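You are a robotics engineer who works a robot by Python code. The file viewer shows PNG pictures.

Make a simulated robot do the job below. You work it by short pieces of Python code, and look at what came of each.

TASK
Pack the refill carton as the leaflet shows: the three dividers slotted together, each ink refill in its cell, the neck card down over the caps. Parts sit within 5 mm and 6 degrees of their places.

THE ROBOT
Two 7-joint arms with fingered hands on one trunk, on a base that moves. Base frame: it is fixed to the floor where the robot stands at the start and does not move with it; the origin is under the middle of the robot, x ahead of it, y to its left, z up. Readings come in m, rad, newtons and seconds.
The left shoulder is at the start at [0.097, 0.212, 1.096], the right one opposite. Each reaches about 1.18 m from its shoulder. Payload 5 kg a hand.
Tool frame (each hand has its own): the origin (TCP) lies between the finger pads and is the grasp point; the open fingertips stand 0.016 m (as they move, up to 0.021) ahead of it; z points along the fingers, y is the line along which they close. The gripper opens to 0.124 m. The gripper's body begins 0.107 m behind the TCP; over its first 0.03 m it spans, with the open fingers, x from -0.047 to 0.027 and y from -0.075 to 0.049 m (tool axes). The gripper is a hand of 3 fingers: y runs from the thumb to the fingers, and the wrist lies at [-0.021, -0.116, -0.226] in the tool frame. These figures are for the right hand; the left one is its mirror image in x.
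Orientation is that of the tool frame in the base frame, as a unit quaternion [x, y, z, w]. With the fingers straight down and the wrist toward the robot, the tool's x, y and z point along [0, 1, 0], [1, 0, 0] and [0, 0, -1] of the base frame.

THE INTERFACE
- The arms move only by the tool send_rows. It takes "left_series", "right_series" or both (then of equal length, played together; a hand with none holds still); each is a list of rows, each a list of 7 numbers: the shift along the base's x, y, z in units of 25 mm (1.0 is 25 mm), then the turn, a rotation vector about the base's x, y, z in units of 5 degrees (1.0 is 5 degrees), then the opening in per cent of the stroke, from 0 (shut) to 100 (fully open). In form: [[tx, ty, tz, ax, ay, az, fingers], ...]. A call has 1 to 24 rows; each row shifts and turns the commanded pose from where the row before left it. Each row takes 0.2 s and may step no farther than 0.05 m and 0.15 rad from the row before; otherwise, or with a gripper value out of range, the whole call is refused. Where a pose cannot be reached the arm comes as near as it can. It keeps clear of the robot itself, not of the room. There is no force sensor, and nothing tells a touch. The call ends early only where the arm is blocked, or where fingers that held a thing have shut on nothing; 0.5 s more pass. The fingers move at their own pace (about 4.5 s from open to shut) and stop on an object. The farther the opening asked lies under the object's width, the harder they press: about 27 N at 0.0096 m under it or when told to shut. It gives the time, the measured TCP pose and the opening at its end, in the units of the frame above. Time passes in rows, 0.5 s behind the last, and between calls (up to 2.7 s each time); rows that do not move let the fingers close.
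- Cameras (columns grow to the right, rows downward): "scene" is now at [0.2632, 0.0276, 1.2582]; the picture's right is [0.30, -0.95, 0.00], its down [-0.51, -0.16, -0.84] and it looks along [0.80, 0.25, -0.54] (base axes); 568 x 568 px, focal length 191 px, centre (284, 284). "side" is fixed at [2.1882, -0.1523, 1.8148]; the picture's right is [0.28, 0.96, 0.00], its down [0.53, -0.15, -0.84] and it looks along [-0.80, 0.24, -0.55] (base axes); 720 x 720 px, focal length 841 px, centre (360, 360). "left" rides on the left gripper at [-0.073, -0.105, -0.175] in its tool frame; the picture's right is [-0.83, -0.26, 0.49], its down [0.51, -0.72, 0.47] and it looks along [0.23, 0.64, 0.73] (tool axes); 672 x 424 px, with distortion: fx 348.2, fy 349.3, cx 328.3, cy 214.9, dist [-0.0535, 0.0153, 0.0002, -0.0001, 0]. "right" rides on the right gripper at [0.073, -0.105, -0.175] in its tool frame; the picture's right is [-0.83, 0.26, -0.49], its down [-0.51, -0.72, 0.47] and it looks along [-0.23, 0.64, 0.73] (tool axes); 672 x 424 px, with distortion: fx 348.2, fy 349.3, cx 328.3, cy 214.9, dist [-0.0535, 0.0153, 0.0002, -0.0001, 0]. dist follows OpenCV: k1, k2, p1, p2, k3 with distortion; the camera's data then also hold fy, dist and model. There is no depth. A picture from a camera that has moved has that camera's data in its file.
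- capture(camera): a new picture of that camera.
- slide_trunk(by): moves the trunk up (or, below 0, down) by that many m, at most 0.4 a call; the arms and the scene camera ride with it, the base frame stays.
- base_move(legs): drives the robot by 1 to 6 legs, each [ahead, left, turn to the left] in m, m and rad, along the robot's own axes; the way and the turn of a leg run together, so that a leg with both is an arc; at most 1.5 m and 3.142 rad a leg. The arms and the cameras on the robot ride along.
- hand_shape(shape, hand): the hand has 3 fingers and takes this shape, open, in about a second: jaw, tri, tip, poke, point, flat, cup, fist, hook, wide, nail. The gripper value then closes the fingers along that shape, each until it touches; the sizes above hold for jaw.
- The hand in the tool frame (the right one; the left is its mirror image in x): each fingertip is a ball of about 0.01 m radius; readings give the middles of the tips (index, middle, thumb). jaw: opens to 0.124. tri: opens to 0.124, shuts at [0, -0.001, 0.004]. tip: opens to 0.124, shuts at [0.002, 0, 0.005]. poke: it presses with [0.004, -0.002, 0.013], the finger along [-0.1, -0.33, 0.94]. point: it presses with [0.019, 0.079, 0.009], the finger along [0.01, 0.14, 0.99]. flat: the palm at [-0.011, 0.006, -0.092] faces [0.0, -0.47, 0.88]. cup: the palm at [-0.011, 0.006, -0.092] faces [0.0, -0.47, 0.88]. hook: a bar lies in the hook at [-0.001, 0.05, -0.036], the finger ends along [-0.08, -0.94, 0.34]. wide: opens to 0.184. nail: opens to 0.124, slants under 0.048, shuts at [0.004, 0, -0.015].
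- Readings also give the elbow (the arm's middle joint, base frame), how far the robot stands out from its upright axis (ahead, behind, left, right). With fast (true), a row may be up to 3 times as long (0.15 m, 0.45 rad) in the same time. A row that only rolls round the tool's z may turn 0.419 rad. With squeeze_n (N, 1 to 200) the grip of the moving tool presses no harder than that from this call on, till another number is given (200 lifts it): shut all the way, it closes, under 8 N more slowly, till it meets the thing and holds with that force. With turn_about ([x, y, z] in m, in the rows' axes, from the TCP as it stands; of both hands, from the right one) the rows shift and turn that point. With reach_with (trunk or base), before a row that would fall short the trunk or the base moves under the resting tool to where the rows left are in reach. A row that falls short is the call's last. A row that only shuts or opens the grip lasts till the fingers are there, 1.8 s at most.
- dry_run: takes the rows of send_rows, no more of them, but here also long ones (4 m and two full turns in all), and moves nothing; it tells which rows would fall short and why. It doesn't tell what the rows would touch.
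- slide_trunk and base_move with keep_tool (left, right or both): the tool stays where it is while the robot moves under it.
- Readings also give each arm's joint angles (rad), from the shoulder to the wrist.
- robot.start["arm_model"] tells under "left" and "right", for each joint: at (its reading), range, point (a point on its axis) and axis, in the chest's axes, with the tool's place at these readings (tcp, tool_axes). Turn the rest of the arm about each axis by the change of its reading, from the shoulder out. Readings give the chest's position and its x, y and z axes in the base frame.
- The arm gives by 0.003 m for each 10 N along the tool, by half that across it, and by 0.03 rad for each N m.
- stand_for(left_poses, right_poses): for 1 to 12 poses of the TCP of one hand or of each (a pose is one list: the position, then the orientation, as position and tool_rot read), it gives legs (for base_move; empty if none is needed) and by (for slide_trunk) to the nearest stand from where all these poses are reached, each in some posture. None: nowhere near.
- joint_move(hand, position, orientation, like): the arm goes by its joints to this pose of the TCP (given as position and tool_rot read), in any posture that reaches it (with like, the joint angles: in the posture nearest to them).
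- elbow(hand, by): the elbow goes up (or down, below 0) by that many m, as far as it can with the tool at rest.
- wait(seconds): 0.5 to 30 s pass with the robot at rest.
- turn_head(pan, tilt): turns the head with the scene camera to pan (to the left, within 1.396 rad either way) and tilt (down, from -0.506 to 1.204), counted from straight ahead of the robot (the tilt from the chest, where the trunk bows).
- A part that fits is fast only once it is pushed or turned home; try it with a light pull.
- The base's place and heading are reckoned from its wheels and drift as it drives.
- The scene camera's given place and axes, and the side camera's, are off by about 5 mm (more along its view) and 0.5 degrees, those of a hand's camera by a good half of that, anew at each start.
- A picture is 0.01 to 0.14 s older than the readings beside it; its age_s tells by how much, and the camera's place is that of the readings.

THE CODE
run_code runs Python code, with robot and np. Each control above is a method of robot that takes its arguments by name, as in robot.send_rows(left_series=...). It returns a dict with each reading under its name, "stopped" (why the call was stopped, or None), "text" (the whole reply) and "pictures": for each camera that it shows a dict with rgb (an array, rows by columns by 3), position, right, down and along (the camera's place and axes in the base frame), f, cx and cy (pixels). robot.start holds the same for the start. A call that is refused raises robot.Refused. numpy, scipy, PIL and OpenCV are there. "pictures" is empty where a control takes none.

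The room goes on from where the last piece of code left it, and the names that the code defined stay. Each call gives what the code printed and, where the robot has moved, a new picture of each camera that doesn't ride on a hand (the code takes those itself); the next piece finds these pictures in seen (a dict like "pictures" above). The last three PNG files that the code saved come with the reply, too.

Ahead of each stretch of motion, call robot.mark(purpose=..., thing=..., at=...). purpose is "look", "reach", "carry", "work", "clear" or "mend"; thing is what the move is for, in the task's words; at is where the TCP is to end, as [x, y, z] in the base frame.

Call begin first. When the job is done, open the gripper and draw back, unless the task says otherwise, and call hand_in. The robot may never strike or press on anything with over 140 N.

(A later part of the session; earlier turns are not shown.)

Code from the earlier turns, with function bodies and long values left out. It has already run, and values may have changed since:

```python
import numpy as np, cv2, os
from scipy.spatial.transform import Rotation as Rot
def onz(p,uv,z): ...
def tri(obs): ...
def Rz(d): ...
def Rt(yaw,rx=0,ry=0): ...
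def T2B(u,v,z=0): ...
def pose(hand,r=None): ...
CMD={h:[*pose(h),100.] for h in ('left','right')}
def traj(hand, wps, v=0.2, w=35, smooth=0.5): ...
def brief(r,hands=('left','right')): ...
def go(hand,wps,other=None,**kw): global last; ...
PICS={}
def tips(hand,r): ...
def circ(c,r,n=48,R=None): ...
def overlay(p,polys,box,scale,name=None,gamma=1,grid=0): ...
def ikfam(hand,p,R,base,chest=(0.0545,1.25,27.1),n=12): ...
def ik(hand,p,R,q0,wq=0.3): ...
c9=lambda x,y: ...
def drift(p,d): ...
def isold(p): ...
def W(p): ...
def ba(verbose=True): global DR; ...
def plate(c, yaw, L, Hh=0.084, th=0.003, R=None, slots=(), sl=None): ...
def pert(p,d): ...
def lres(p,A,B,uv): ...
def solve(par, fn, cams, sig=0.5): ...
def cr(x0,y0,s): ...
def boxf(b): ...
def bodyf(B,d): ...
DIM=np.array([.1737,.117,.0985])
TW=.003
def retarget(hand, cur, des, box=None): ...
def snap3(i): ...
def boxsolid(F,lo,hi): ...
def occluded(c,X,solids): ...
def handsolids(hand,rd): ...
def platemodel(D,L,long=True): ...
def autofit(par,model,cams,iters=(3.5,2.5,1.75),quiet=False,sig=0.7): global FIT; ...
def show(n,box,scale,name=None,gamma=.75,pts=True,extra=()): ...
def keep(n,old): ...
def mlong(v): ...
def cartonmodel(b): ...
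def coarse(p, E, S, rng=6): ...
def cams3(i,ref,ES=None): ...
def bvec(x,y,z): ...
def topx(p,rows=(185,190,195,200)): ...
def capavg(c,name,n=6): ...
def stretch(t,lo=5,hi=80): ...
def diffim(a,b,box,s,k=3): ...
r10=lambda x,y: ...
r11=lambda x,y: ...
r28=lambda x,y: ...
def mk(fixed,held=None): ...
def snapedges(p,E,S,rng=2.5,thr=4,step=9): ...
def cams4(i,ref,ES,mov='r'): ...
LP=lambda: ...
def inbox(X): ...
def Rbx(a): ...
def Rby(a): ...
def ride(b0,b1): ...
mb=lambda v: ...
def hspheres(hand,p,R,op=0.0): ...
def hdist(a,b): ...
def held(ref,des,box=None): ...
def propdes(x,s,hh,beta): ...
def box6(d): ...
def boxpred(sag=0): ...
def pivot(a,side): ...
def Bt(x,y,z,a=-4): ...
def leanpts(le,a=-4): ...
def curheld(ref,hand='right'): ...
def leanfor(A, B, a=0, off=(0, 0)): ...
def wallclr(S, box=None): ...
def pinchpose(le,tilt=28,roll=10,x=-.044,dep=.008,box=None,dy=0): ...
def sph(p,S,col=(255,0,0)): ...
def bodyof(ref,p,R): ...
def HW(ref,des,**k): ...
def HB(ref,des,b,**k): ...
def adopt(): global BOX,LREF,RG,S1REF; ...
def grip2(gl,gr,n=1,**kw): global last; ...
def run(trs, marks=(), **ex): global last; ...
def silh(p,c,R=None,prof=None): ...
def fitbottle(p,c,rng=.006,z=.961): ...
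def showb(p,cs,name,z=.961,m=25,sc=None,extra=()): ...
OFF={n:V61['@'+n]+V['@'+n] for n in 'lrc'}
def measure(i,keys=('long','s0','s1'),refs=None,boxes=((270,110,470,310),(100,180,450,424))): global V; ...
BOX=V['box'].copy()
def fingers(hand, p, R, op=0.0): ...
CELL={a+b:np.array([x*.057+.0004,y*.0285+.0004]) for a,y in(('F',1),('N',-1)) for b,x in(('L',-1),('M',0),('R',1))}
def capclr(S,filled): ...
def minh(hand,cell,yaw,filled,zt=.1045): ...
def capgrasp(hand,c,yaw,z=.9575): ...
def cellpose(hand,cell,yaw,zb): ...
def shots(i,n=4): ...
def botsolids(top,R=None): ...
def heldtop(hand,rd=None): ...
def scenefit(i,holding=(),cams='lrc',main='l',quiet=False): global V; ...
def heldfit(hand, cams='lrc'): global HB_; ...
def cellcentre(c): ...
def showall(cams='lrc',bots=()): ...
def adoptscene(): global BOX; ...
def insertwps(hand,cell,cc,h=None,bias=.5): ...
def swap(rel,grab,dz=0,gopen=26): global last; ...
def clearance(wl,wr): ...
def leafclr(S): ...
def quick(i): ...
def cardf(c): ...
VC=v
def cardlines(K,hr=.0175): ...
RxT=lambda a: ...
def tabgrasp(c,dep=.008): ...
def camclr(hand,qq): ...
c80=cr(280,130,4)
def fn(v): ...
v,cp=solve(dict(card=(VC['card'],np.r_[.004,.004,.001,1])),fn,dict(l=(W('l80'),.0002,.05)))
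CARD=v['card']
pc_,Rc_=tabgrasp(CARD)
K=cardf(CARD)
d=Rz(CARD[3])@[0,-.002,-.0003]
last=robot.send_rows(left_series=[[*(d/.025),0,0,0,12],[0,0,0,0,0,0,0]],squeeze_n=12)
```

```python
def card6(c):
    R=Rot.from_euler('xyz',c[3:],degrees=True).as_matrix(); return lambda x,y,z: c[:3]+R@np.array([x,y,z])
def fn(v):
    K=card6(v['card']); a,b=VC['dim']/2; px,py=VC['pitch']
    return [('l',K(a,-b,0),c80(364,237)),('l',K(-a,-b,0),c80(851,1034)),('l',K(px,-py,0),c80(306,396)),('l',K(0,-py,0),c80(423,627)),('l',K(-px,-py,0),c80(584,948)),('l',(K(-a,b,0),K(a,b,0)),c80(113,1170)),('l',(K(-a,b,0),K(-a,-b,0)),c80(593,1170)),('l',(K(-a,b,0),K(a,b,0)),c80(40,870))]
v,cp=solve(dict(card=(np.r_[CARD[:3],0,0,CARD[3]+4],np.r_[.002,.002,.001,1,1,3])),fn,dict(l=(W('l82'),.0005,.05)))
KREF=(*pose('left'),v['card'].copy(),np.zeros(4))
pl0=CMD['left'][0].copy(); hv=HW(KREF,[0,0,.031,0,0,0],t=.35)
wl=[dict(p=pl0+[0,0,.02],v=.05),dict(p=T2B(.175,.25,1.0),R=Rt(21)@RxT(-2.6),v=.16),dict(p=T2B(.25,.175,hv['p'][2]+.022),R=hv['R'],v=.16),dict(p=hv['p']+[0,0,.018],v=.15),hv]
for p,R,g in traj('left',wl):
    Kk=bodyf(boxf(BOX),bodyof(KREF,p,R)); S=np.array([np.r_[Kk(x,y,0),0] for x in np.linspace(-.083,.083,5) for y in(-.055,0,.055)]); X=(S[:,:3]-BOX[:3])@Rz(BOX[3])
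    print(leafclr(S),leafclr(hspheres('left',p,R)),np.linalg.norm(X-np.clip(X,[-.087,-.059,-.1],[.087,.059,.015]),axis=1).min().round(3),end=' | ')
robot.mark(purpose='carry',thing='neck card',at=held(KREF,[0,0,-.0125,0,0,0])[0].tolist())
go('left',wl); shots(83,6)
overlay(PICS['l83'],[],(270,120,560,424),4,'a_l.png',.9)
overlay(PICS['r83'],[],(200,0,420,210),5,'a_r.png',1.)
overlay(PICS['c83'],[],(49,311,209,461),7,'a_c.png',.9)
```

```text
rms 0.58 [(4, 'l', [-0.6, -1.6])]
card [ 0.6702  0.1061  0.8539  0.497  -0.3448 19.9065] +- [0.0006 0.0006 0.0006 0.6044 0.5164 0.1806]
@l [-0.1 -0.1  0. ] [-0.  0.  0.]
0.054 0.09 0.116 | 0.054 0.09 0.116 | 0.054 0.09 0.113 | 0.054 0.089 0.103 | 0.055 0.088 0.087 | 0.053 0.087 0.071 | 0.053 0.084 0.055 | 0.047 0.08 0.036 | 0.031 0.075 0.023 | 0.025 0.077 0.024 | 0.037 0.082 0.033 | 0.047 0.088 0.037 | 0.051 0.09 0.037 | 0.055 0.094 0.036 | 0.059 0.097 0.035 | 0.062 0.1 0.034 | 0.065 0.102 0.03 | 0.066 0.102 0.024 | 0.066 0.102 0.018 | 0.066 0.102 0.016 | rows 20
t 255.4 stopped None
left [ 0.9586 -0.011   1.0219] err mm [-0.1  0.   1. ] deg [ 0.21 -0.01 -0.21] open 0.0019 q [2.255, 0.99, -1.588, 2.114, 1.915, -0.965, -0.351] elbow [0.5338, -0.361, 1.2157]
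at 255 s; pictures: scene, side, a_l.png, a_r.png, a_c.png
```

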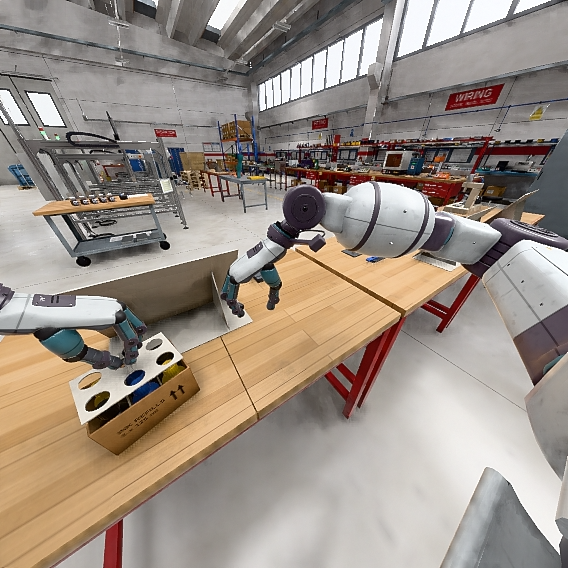

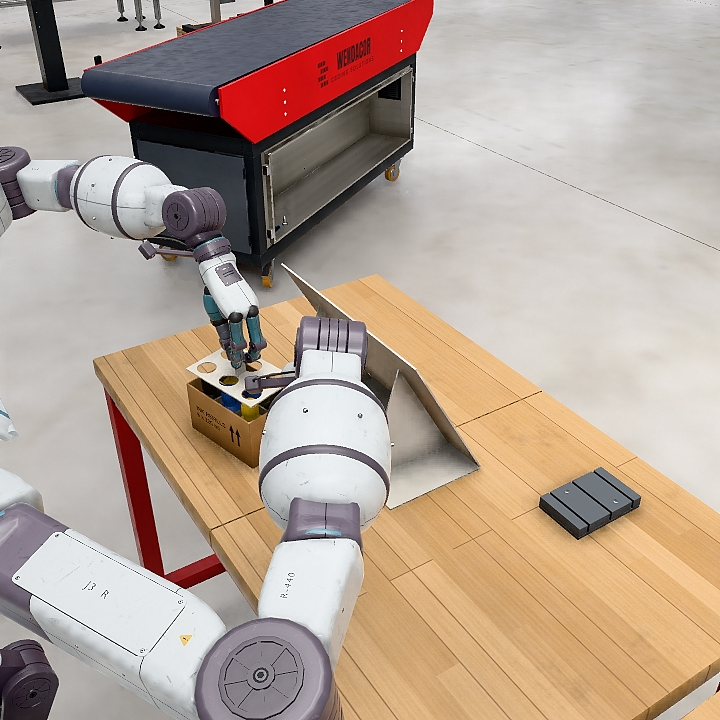

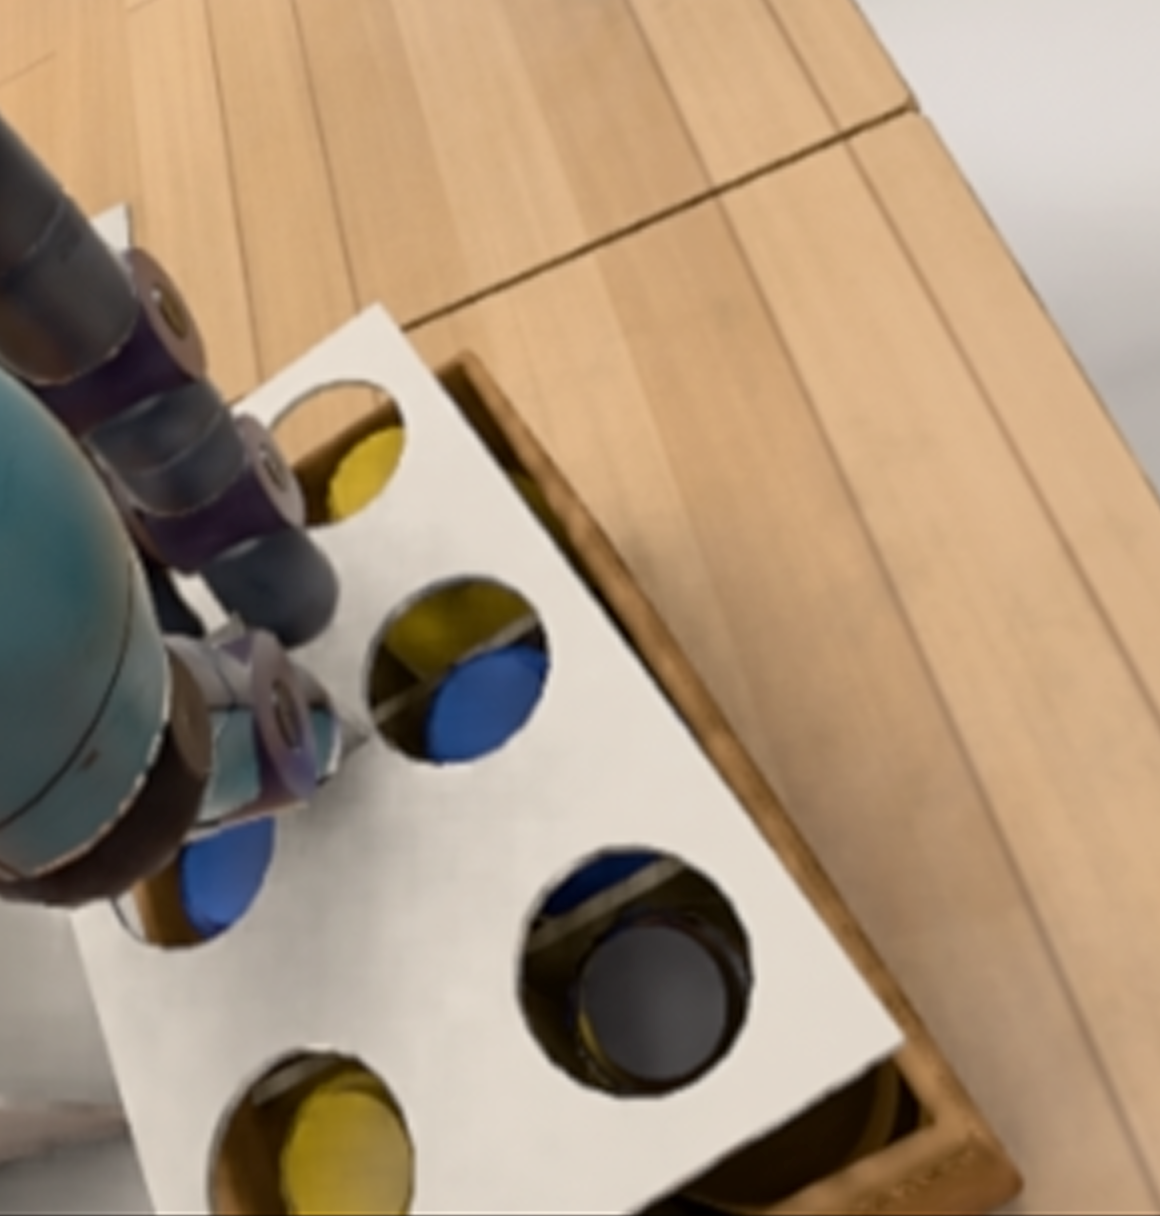

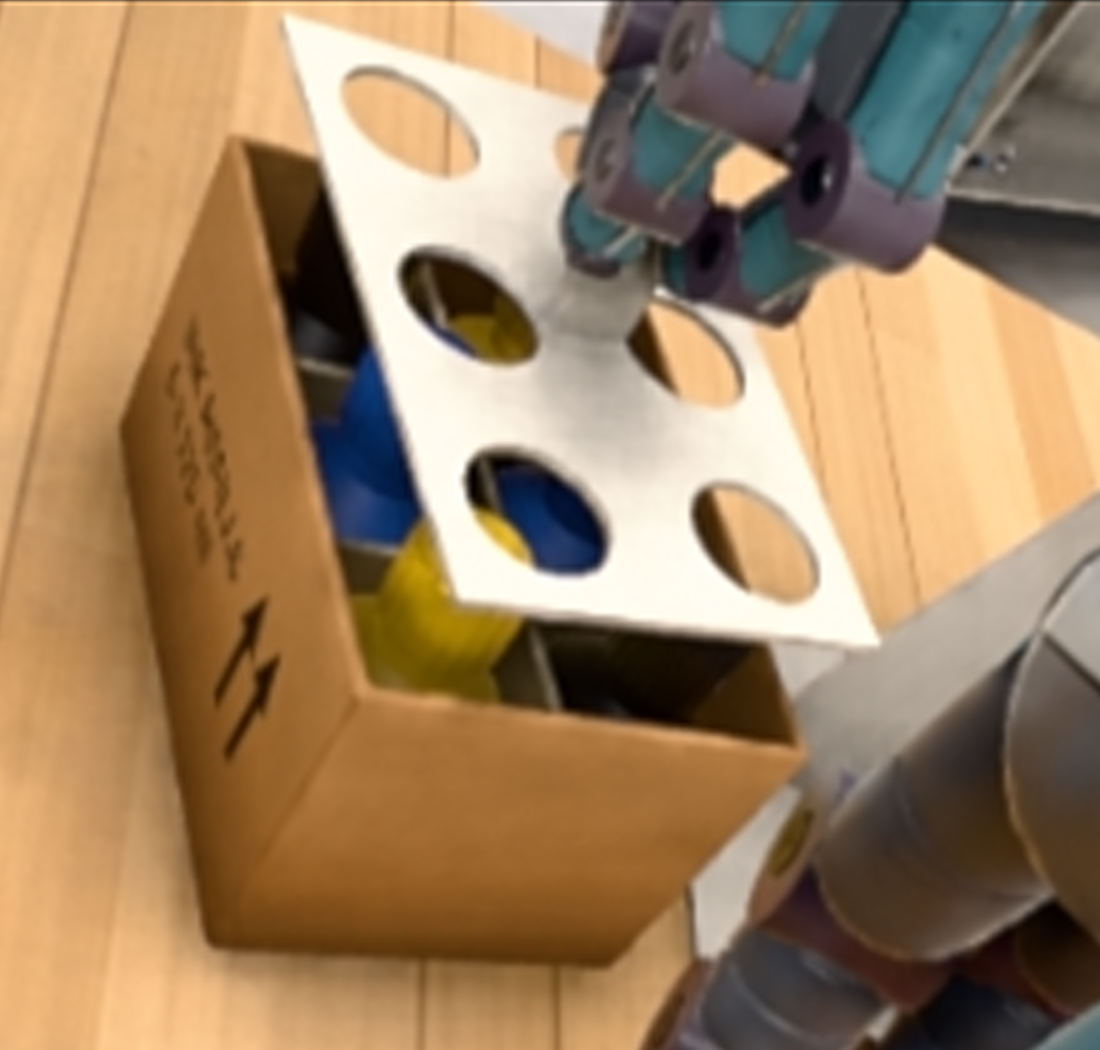

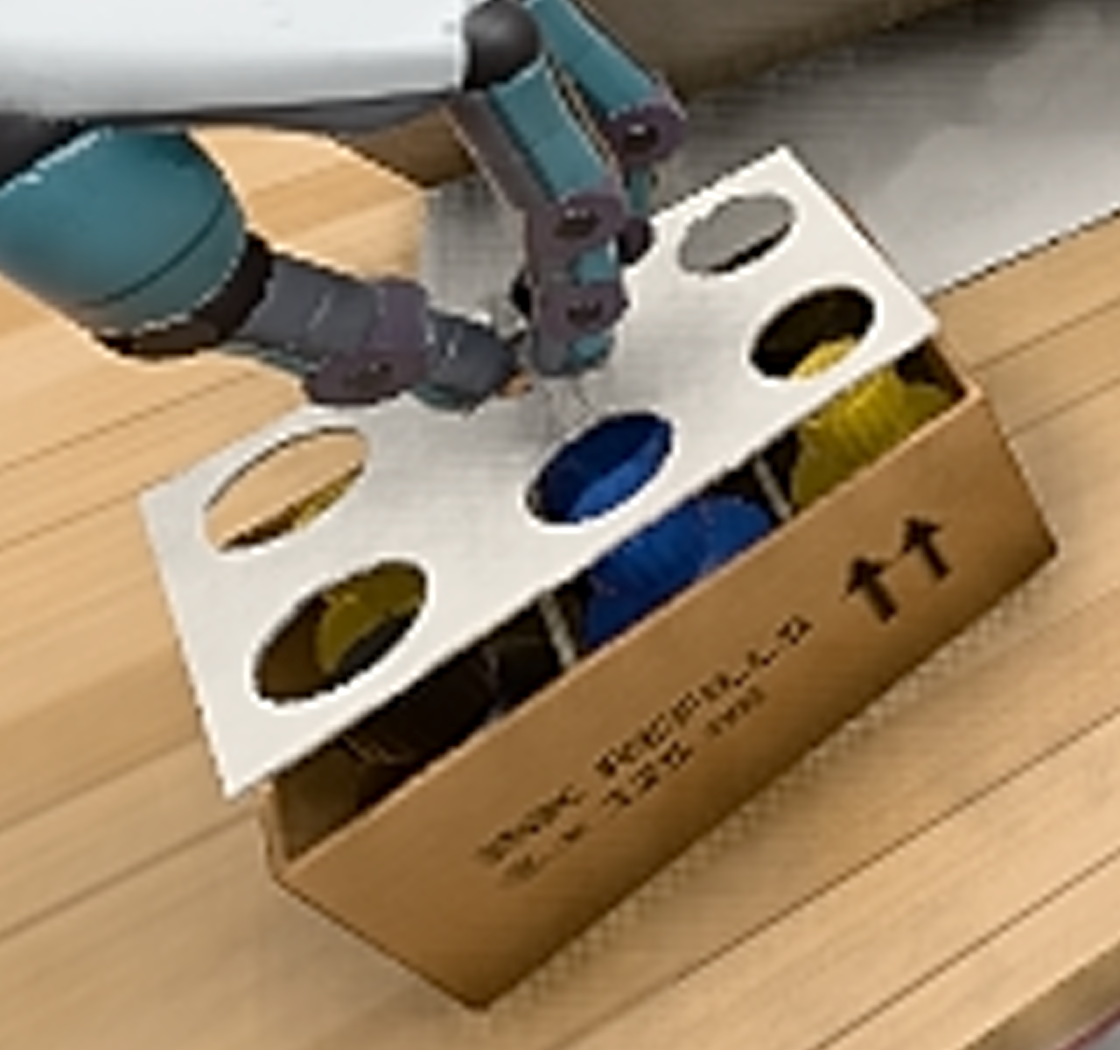

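```python
cL=cr(270,120,4); cR=cr(200,0,5); cC=cr(49,311,7)
def fn(v):
    C=boxf(v['box']); K=bodyf(C,v['card']); a,b=VC['dim']/2; px,py=VC['pitch']; A,Wd,Hh=DIM/[2,2,1]; ai=A-TW; w=Wd-TW
    return [('l',K(a,-b,0),cL(377,300)),('l',K(-a,-b,0),cL(907,1041)),('l',K(px,-py,0),cL(333,453)),('l',K(0,-py,0),cL(456,669)),('l',K(-px,-py,0),cL(634,969)),('l',(K(-a,b,0),K(a,b,0)),cL(72,920)),('l',(K(-a,b,0),K(a,b,0)),cL(155,1212)),('l',(K(-a,b,0),K(-a,-b,0)),cL(640,1212)),
     ('l',C(-ai,-w,0),cL(924,1126)),('l',C(ai,-w,0),cL(462,364)),('l',C(-A,-Wd,-Hh),cL(1025,1192)),('l',(C(-ai,-w,0),C(-ai,w,0)),cL(760,1213)),
     ('r',K(-a,-b,0),cR(284,14)),('r',K(a,-b,0),cR(458,597)),('r',K(a,b,0),cR(878,640)),('r',K(-px,-py,0),cR(411,121)),('r',K(0,-py,0),cR(469,303)),('r',K(px,-py,0),cR(536,508)),('r',K(px,py,0),cR(756,541)),
     ('r',C(-ai,-w,0),cR(245,146)),('r',C(ai,-w,0),cR(372,682)),('r',C(ai,w,0),cR(786,743)),('r',C(-A,-Wd,-Hh),cR(121,428)),('r',C(A,-Wd,-Hh),cR(208,947)),('r',C(A,Wd,-Hh),cR(610,968)),
     ('c',K(a,b,0),cC(783,148)),('c',K(a,-b,0),cC(937,324)),('c',K(-a,-b,0),cC(225,793)),('c',K(-a,b,0),cC(139,497)),('c',K(px,py,0),cC(737,233)),('c',K(px,-py,0),cC(813,332)),('c',K(0,-py,0),cC(601,466)),('c',K(-px,-py,0),cC(343,629)),('c',K(-px,py,0),cC(286,487)),
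     ('c',C(ai,-w,0),cC(965,391)),('c',C(-ai,-w,0),cC(287,862)),('c',C(A,-Wd,-Hh),cC(1058,549)),('c',C(-A,-Wd,-Hh),cC(480,1010))]
par=dict(box=(BOX,np.r_[.003,.003,.0007,1.]),card=(bodyof(KREF,*pose('left')),np.r_[.004,.004,.003,3,3,3]))
v,cp=solve(par,fn,dict(l=(W('l83'),.0007,.12),r=(W('r83'),.002,.25),c=(pert(W('c83'),OFF['c']),.002,.2)))
V83=v
def cardmodel(v):
    E,S=cartonmodel(v['box']); K=bodyf(boxf(v['box']),v['card']); a,b=VC['dim']/2; px,py=VC['pitch']; P=[K(x,y,0) for x,y in((-a,-b),(a,-b),(a,b),(-a,b))]
    E=E+[(P[i],P[(i+1)%4]) for i in range(4)]; th=np.linspace(0,2*np.pi,11); hr=.0173/np.cos(np.pi/10)
    for x in(-1,0,1):
        for y in(-1,1):
            Q_=[K(x*px+hr*np.cos(t),y*py+hr*np.sin(t),0) for t in th]; E+=[(A_*.7+B_*.3,A_*.3+B_*.7) for A_,B_ in zip(Q_,Q_[1:])]
    S=S+[boxsolid(K,(-a,-b,-.002),(a,b,0)),boxsolid(K,(-.003,-.01,0),(.003,.01,.0414))]+[('s',BOX[:3]+bvec(*CELL[c],z),.0165) for c in CELL for z in(.004,-.006)]
    return E,S
V=autofit({k:(v[k],par[k][1]) for k in par},cardmodel,{n:(cp[n],.0007,.12) for n in cp},iters=(2.,1.5))
show('l',(270,170,560,424),4,'a_l.png',.9,pts=False); show('r',(200,0,420,210),4,'a_r.png',1,pts=False)
CP83=FIT['cp']
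# cap centres from the pictures before the card came (same camera places)
r79=keep('r80',CP83['r']); c79=keep('c80',CP83['c']); a_=cr(200,10,5); b_=cr(69,331,7)
obs=dict(NL=((378,150),(256,521)),FL=((580,212),(205,371)),NM=((437,308),(480,363)),FM=((642,368),(432,241)),NR=((485,502),(693,229)),FR=((704,548),(627,127)))
for c,(u1,u2) in obs.items():
    X1=onz(r79,a_(*u1),V['box'][2]+.0145); X2=onz(c79,b_(*u2),V['box'][2]+.0145); f_=lambda X:(((X-V['box'][:3])@Rz(V['box'][3]))*1000).round(1)
    X=tri([(r79,a_(*u1)),(c79,b_(*u2))]); X=X[0] if isinstance(X,tuple) else X
    print(c,f_(X1)[:2],f_(X2)[:2],f_(X))
```

```text
rms 0.5 [(0, 'l', [1.1, 0.4]), (8, 'l', [2.0, 0.0]), (21, 'r', [2.0, 0.5])]
box [ 0.9556 -0.0051  0.9514 29.3373] +- [0.0008 0.0008 0.0006 0.1639]
card [-0.0007 -0.0009  0.0339  0.9205  2.2479  3.7398] +- [0.0003 0.0003 0.0004 0.3169 0.2151 0.187 ]
@l [0.3 0.1 0.4] [ 0.05 -0.02  0.  ]
@r [-0.8 -0.8  0.8] [0.08 0.04 0.03]
@c [-0.7 -0.5  0.5] [0.02 0.1  0.05]
n {'l': 89, 'r': 127, 'c': 88} med 0.2
box [956.7  -5.7 951.6] [29.51] +- [0.6 0.6 0.5] [0.12]
card [-0.6 -0.1 34.2] [1.16 2.34 3.57] +- [0.2 0.2 0.3] [0.21 0.15 0.14]
@l [ 0.9 -0.1 -0.1] [ 0.07  0.1  -0.1 ]
@r [-1.  -0.  -0.2] [ 0.02 -0.07  0.05]
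@c [0.  0.2 0.1] [ 0.06 -0.02 -0.01]
NL [-55.3 -31.3] [-53.6 -31. ] [-53.2 -32.3  15.9]
FL [-55.4  25.5] [-55.5  29.1] [-54.8  25.9  15.8]
NM [ -3.3 -27.1] [ -1.1 -26.2] [ -0.8 -28.4  16.6]
FM [-1.  28.3] [ 0.1 28.8] [ 0.3 27.4 15.6]
NR [ 55.2 -28.8] [ 57.1 -26.6] [ 57.1 -29.7  16.8]
FR [56.  28.3] [56.7 29.6] [56.7 27.9 15.5]
at 255 s; pictures: a_l.png, a_r.png
```

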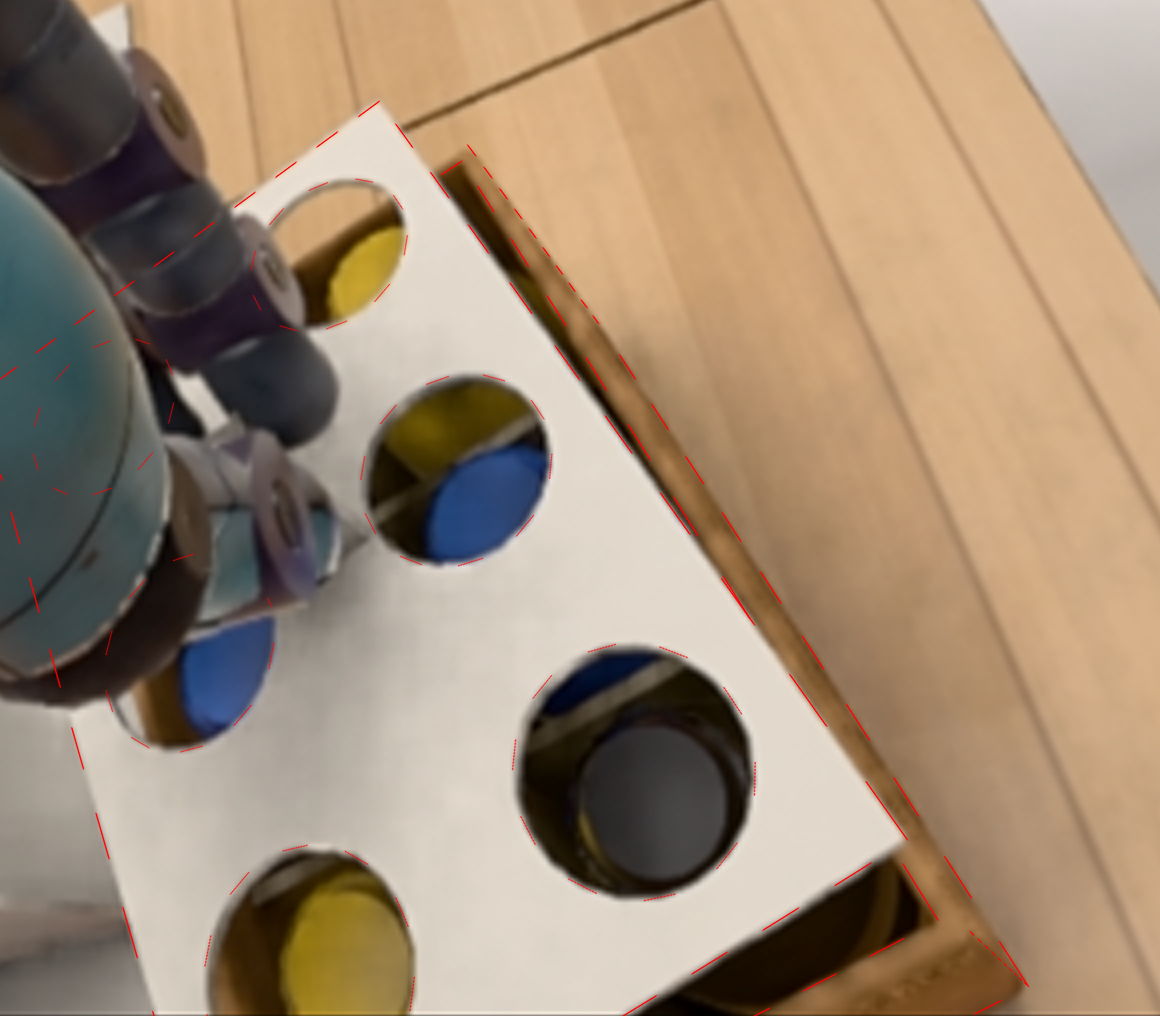

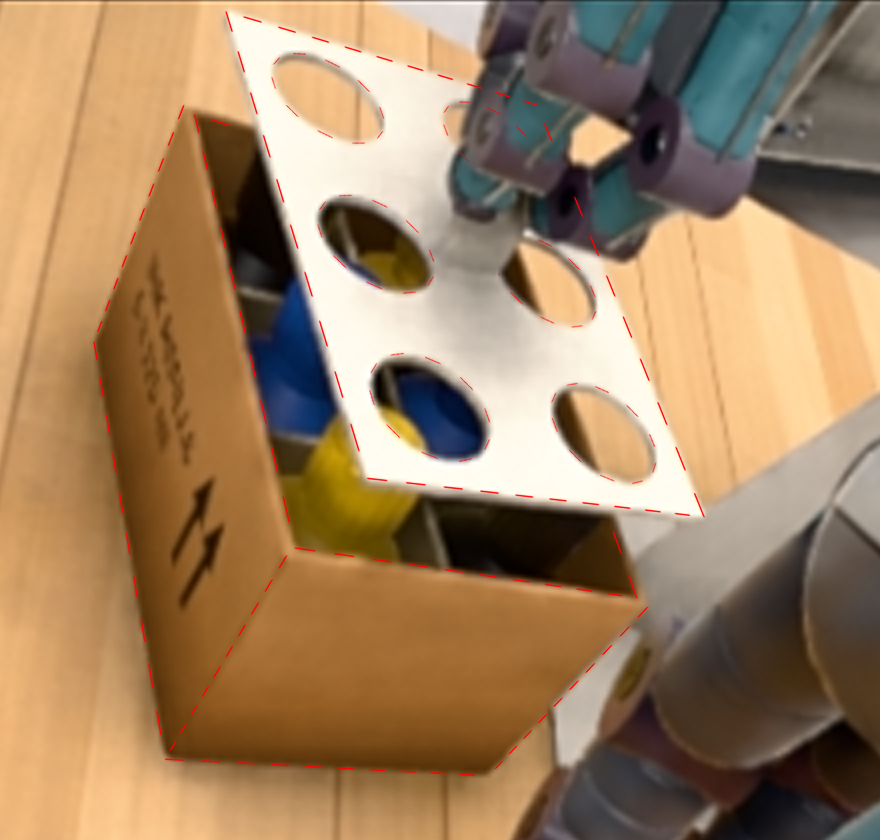

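```python
BOX=V['box'].copy(); ZT=.0155
for c,u in dict(NL=(654,1001),FL=(348,1163)).items():
    X=tri([(r79,a_(*obs[c][0])),(c79,b_(*obs[c][1])),(CP83['l'],cL(*u))]); X=X[0] if isinstance(X,tuple) else X
    print(c,(inbox(onz(CP83['l'],cL(*u),BOX[2]+ZT))*1000).round(1),(inbox(X)*1000).round(1))
CAPS=dict(NL=(-.0547,-.0312),FL=(-.0553,.0268),NM=(-.0015,-.0277),FM=(0,.0277),NR=(.0565,-.029),FR=(.0567,.028))
def capl(cs): return [(circ(BOX[:3]+bvec(*CAPS[c],z),r),col) for c in cs for z,r,col in((ZT,.0115,(255,0,0)),(ZT-.003,.014,(0,255,0)))]
overlay(CP83['l'],capl(['NL','FL','NM','FM','NR']),(290,200,480,424),5,'a_l.png',.6)
overlay(r79,capl(CAPS),(240,20,370,160),7,'a_r.png',.7)
overlay(c79,capl(CAPS),(79,335,195,440),8,'a_c.png',.7)
```

```text
NL [-55.3 -29.4  15.5] [-54.7 -30.3  14.2]
FL [-54.5  26.9  15.5] [-54.8  26.2  15.8]
at 255 s; pictures: a_l.png, a_r.png, a_c.png
```

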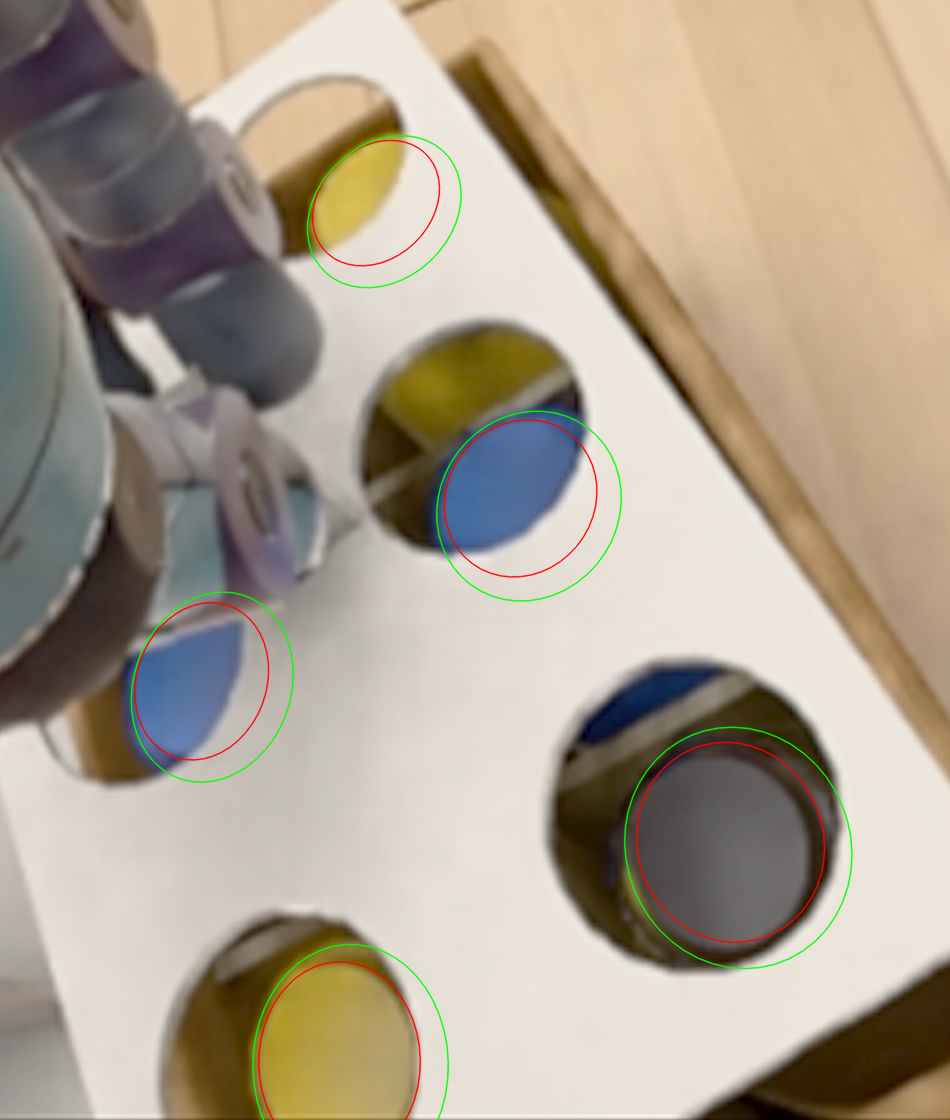

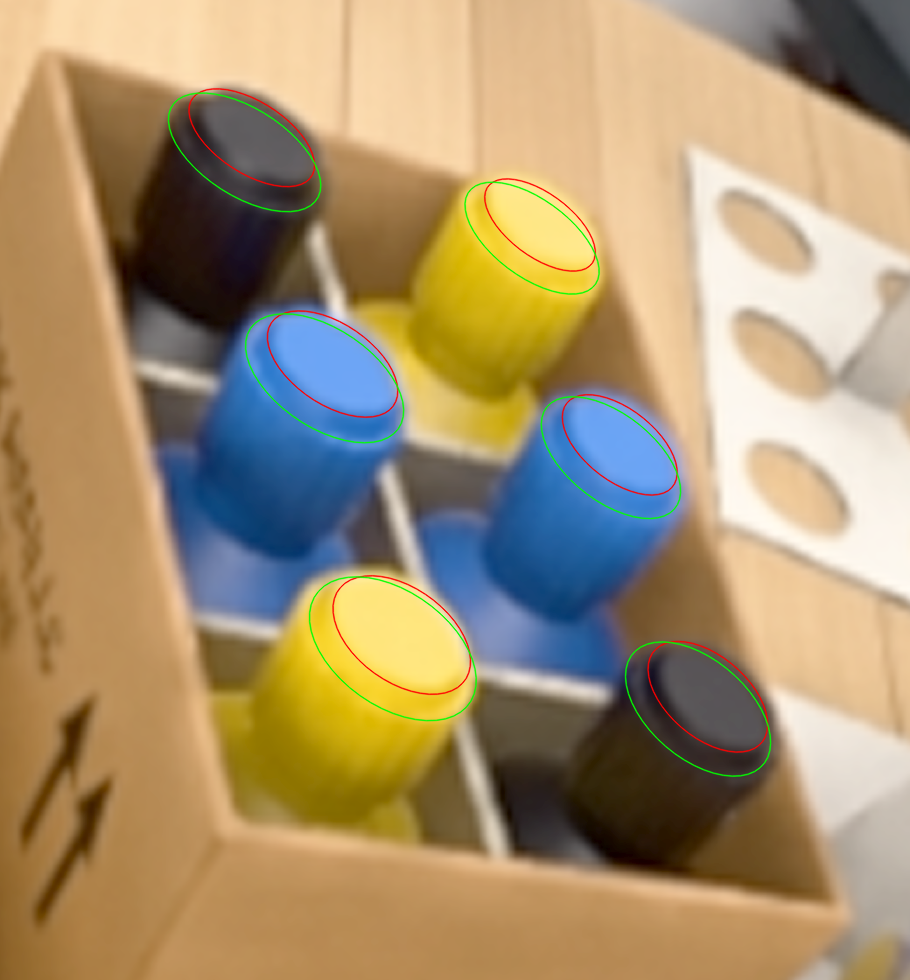

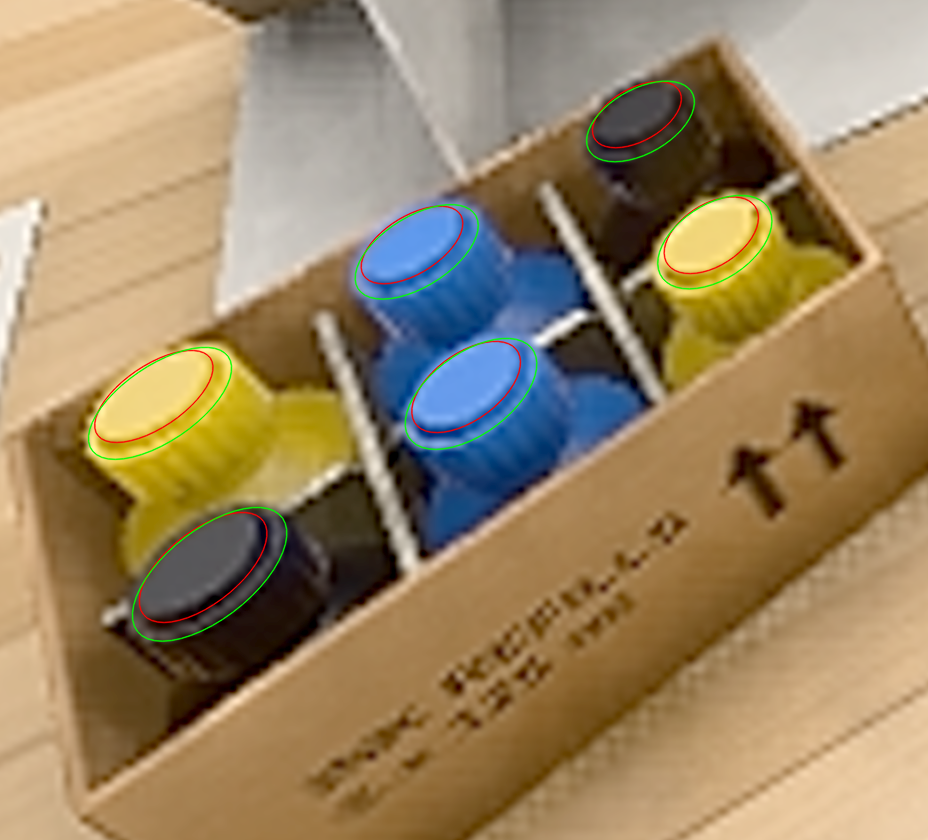

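```python
KREF=(*pose('left'),V['card']*.7+V83['card']*.3,BOX.copy()); OFFK={n:V83['@'+n]+V['@'+n] for n in 'lrc'}
bk=np.array([-.0005,.0004,.0006])
go('left',[HB(KREF,[.0003,-.0007,.028,0,0,.3],bk,t=.45),HB(KREF,[.0003,-.0007,.0225,0,0,.3],bk,t=.25)],smooth=.25)
def cardfit(i,init=None,sg=(.002,1.5)):
    global V
    shots(i,5); par=dict(box=(BOX,np.r_[.001,.001,.0004,.3]),card=(bodyof(KREF,*pose('left')) if init is None else np.array(init,float),np.r_[[sg[0]]*3,[sg[1]]*3]))
    ES=cardmodel({k:p[0] for k,p in par.items()})
    cs=dict(l=(coarse(pert(W('l%d'%i),OFFK['l']),*ES,rng=3),.001,.15),r=(keep('r%d'%i,CP83['r']),.0005,.08),c=(keep('c%d'%i,CP83['c']),.0005,.08))
    V=autofit(par,cardmodel,cs)
    show('l',(270,150,560,424),3.5,'a_l.png',.9,pts=False); show('r',(200,0,420,210),4.5,'a_r.png',1,pts=False); show('c',(59,321,209,461),6.5,'a_c.png',.9,pts=False)
cardfit(84)
```

```text
rows 5
t 256.7 stopped None
left [ 0.9587 -0.0125  1.0109] err mm [ 0.5 -1.   1.2] deg [-0.09  0.18  0.14] open 0.0019 q [2.206, 1.0, -1.569, 2.098, 1.969, -0.951, -0.456] elbow [0.529, -0.3679, 1.2076]
coarse left (np.float64(1.0), np.float64(0.0))
n {'l': 88, 'r': 127, 'c': 88} med 0.18
box [956.8  -5.9 951.7] [29.46] +- [0.5 0.5 0.3] [0.11]
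card [ 0.6 -1.7 23.2] [0.31 0.24 0.51] +- [0.2 0.2 0.3] [0.2  0.15 0.13]
@l [ 0.6 -0.1 -0.1] [ 0.09  0.13 -0.03]
@r [-0.2  0.   0. ] [-0.01 -0.04  0.01]
@c [ 0.1  0.  -0.1] [-0.01 -0.01 -0.02]
at 257 s; pictures: scene, side, a_l.png, a_r.png, a_c.png
```

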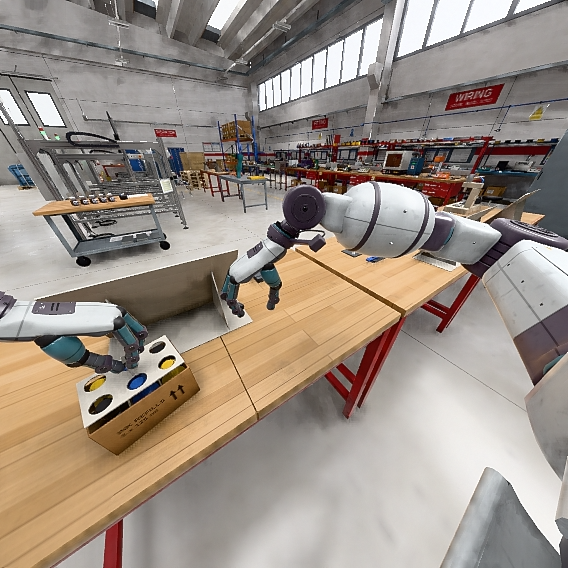

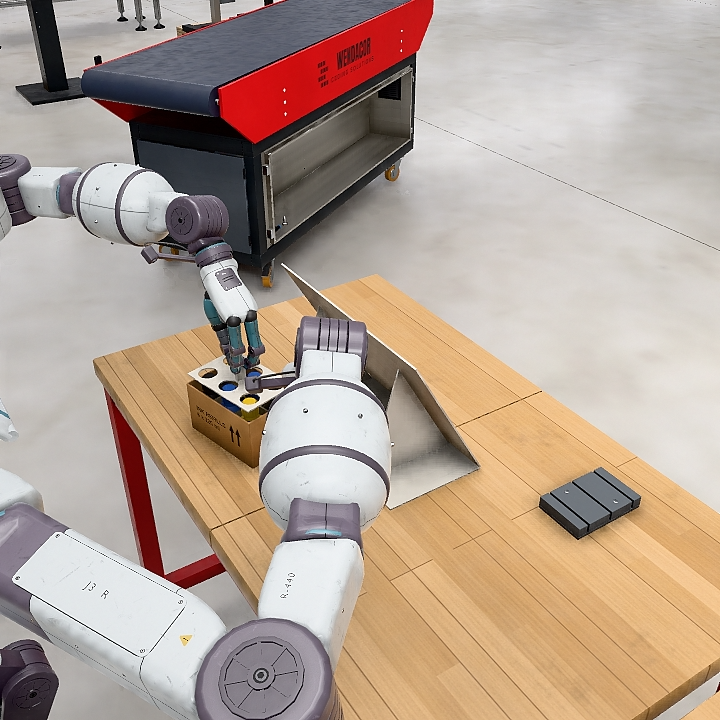

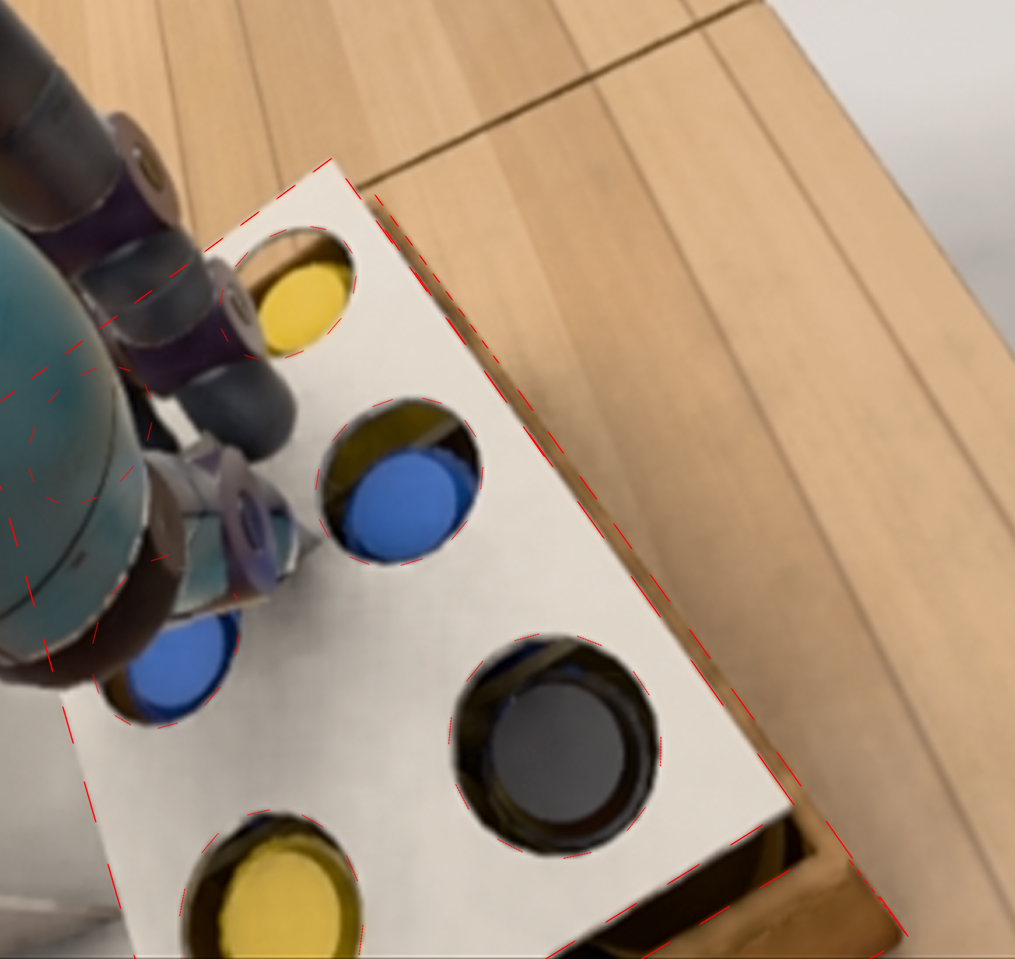

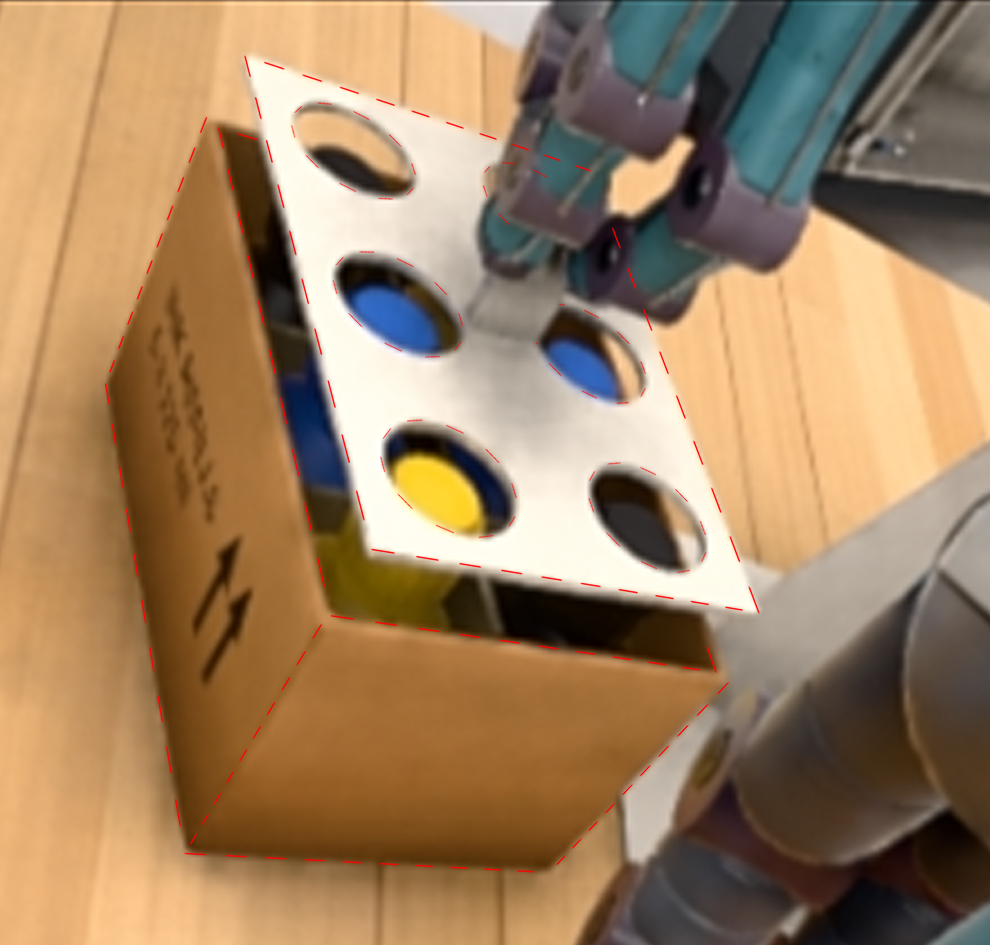

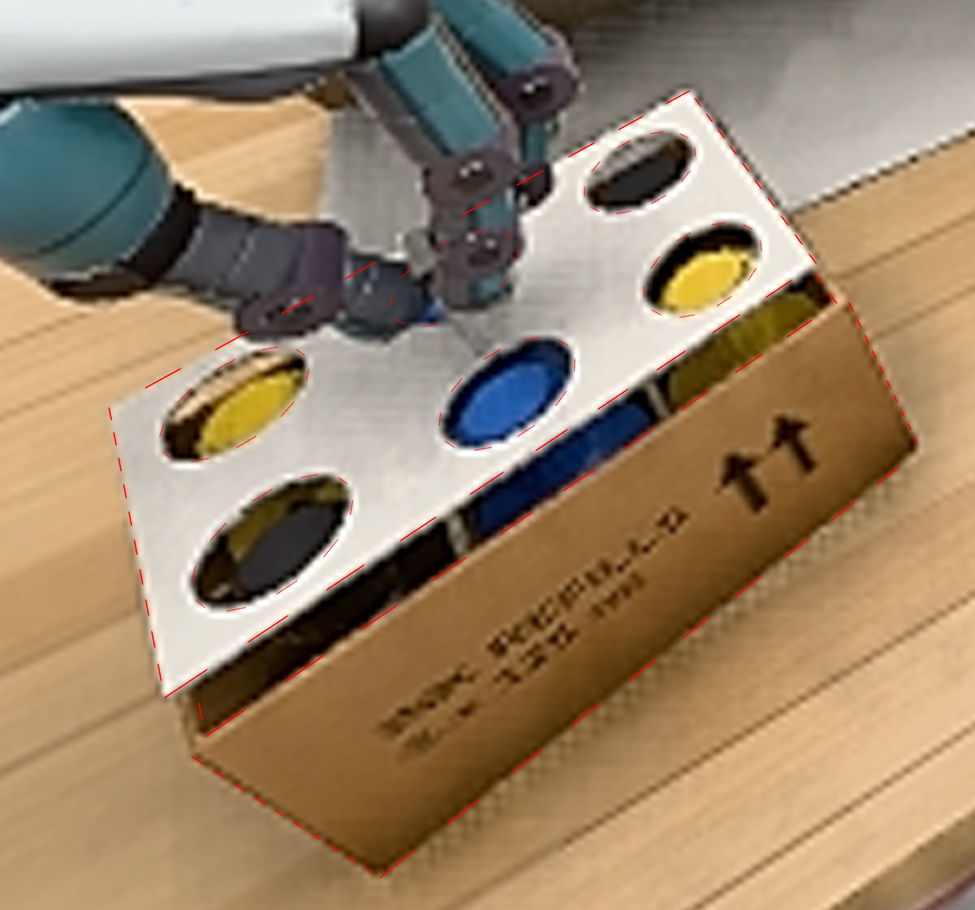

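```python
BOX=V['box'].copy(); KREF=(*pose('left'),V['card'].copy(),BOX.copy()); OFFK['l']=OFFK['l']+V['@l']
bk=np.array([.0001,-.0004,.0009])
robot.mark(purpose='work',thing='neck card',at=held(KREF,[0,0,-.0125,0,0,0])[0].tolist())
go('left',[HB(KREF,[0,-.0005,.0195,0,0,.25],bk,t=.25),HB(KREF,[0,-.0005,.009,0,0,.25],bk,v=.018)],smooth=.2)
cardfit(85)
```

```text
rows 6
t 258.2 stopped None
left [ 0.958  -0.0103  0.9967] err mm [0.8 0.9 0.9] deg [0.15 0.36 0.26] open 0.0015 q [2.197, 1.0, -1.593, 2.096, 1.957, -0.929, -0.469] elbow [0.5295, -0.3683, 1.2015]
coarse left (np.float64(1.0), np.float64(-1.0))
n {'l': 92, 'r': 112, 'c': 73} med 0.19
box [956.7  -5.6 951.6] [29.39] +- [0.5 0.5 0.3] [0.11]
card [ 0.8 -0.9  8.6] [-1.46 -0.64  0.52] +- [0.2 0.2 0.3] [0.23 0.17 0.14]
@l [ 0.7 -1.3 -0.1] [ 0.21  0.15 -0.01]
@r [-0.2  0.1  0.1] [-0.01 -0.01 -0.03]
@c [0.  0.1 0. ] [ 0.02  0.01 -0.02]
at 258 s; pictures: scene, side, a_l.png, a_r.png, a_c.png
```

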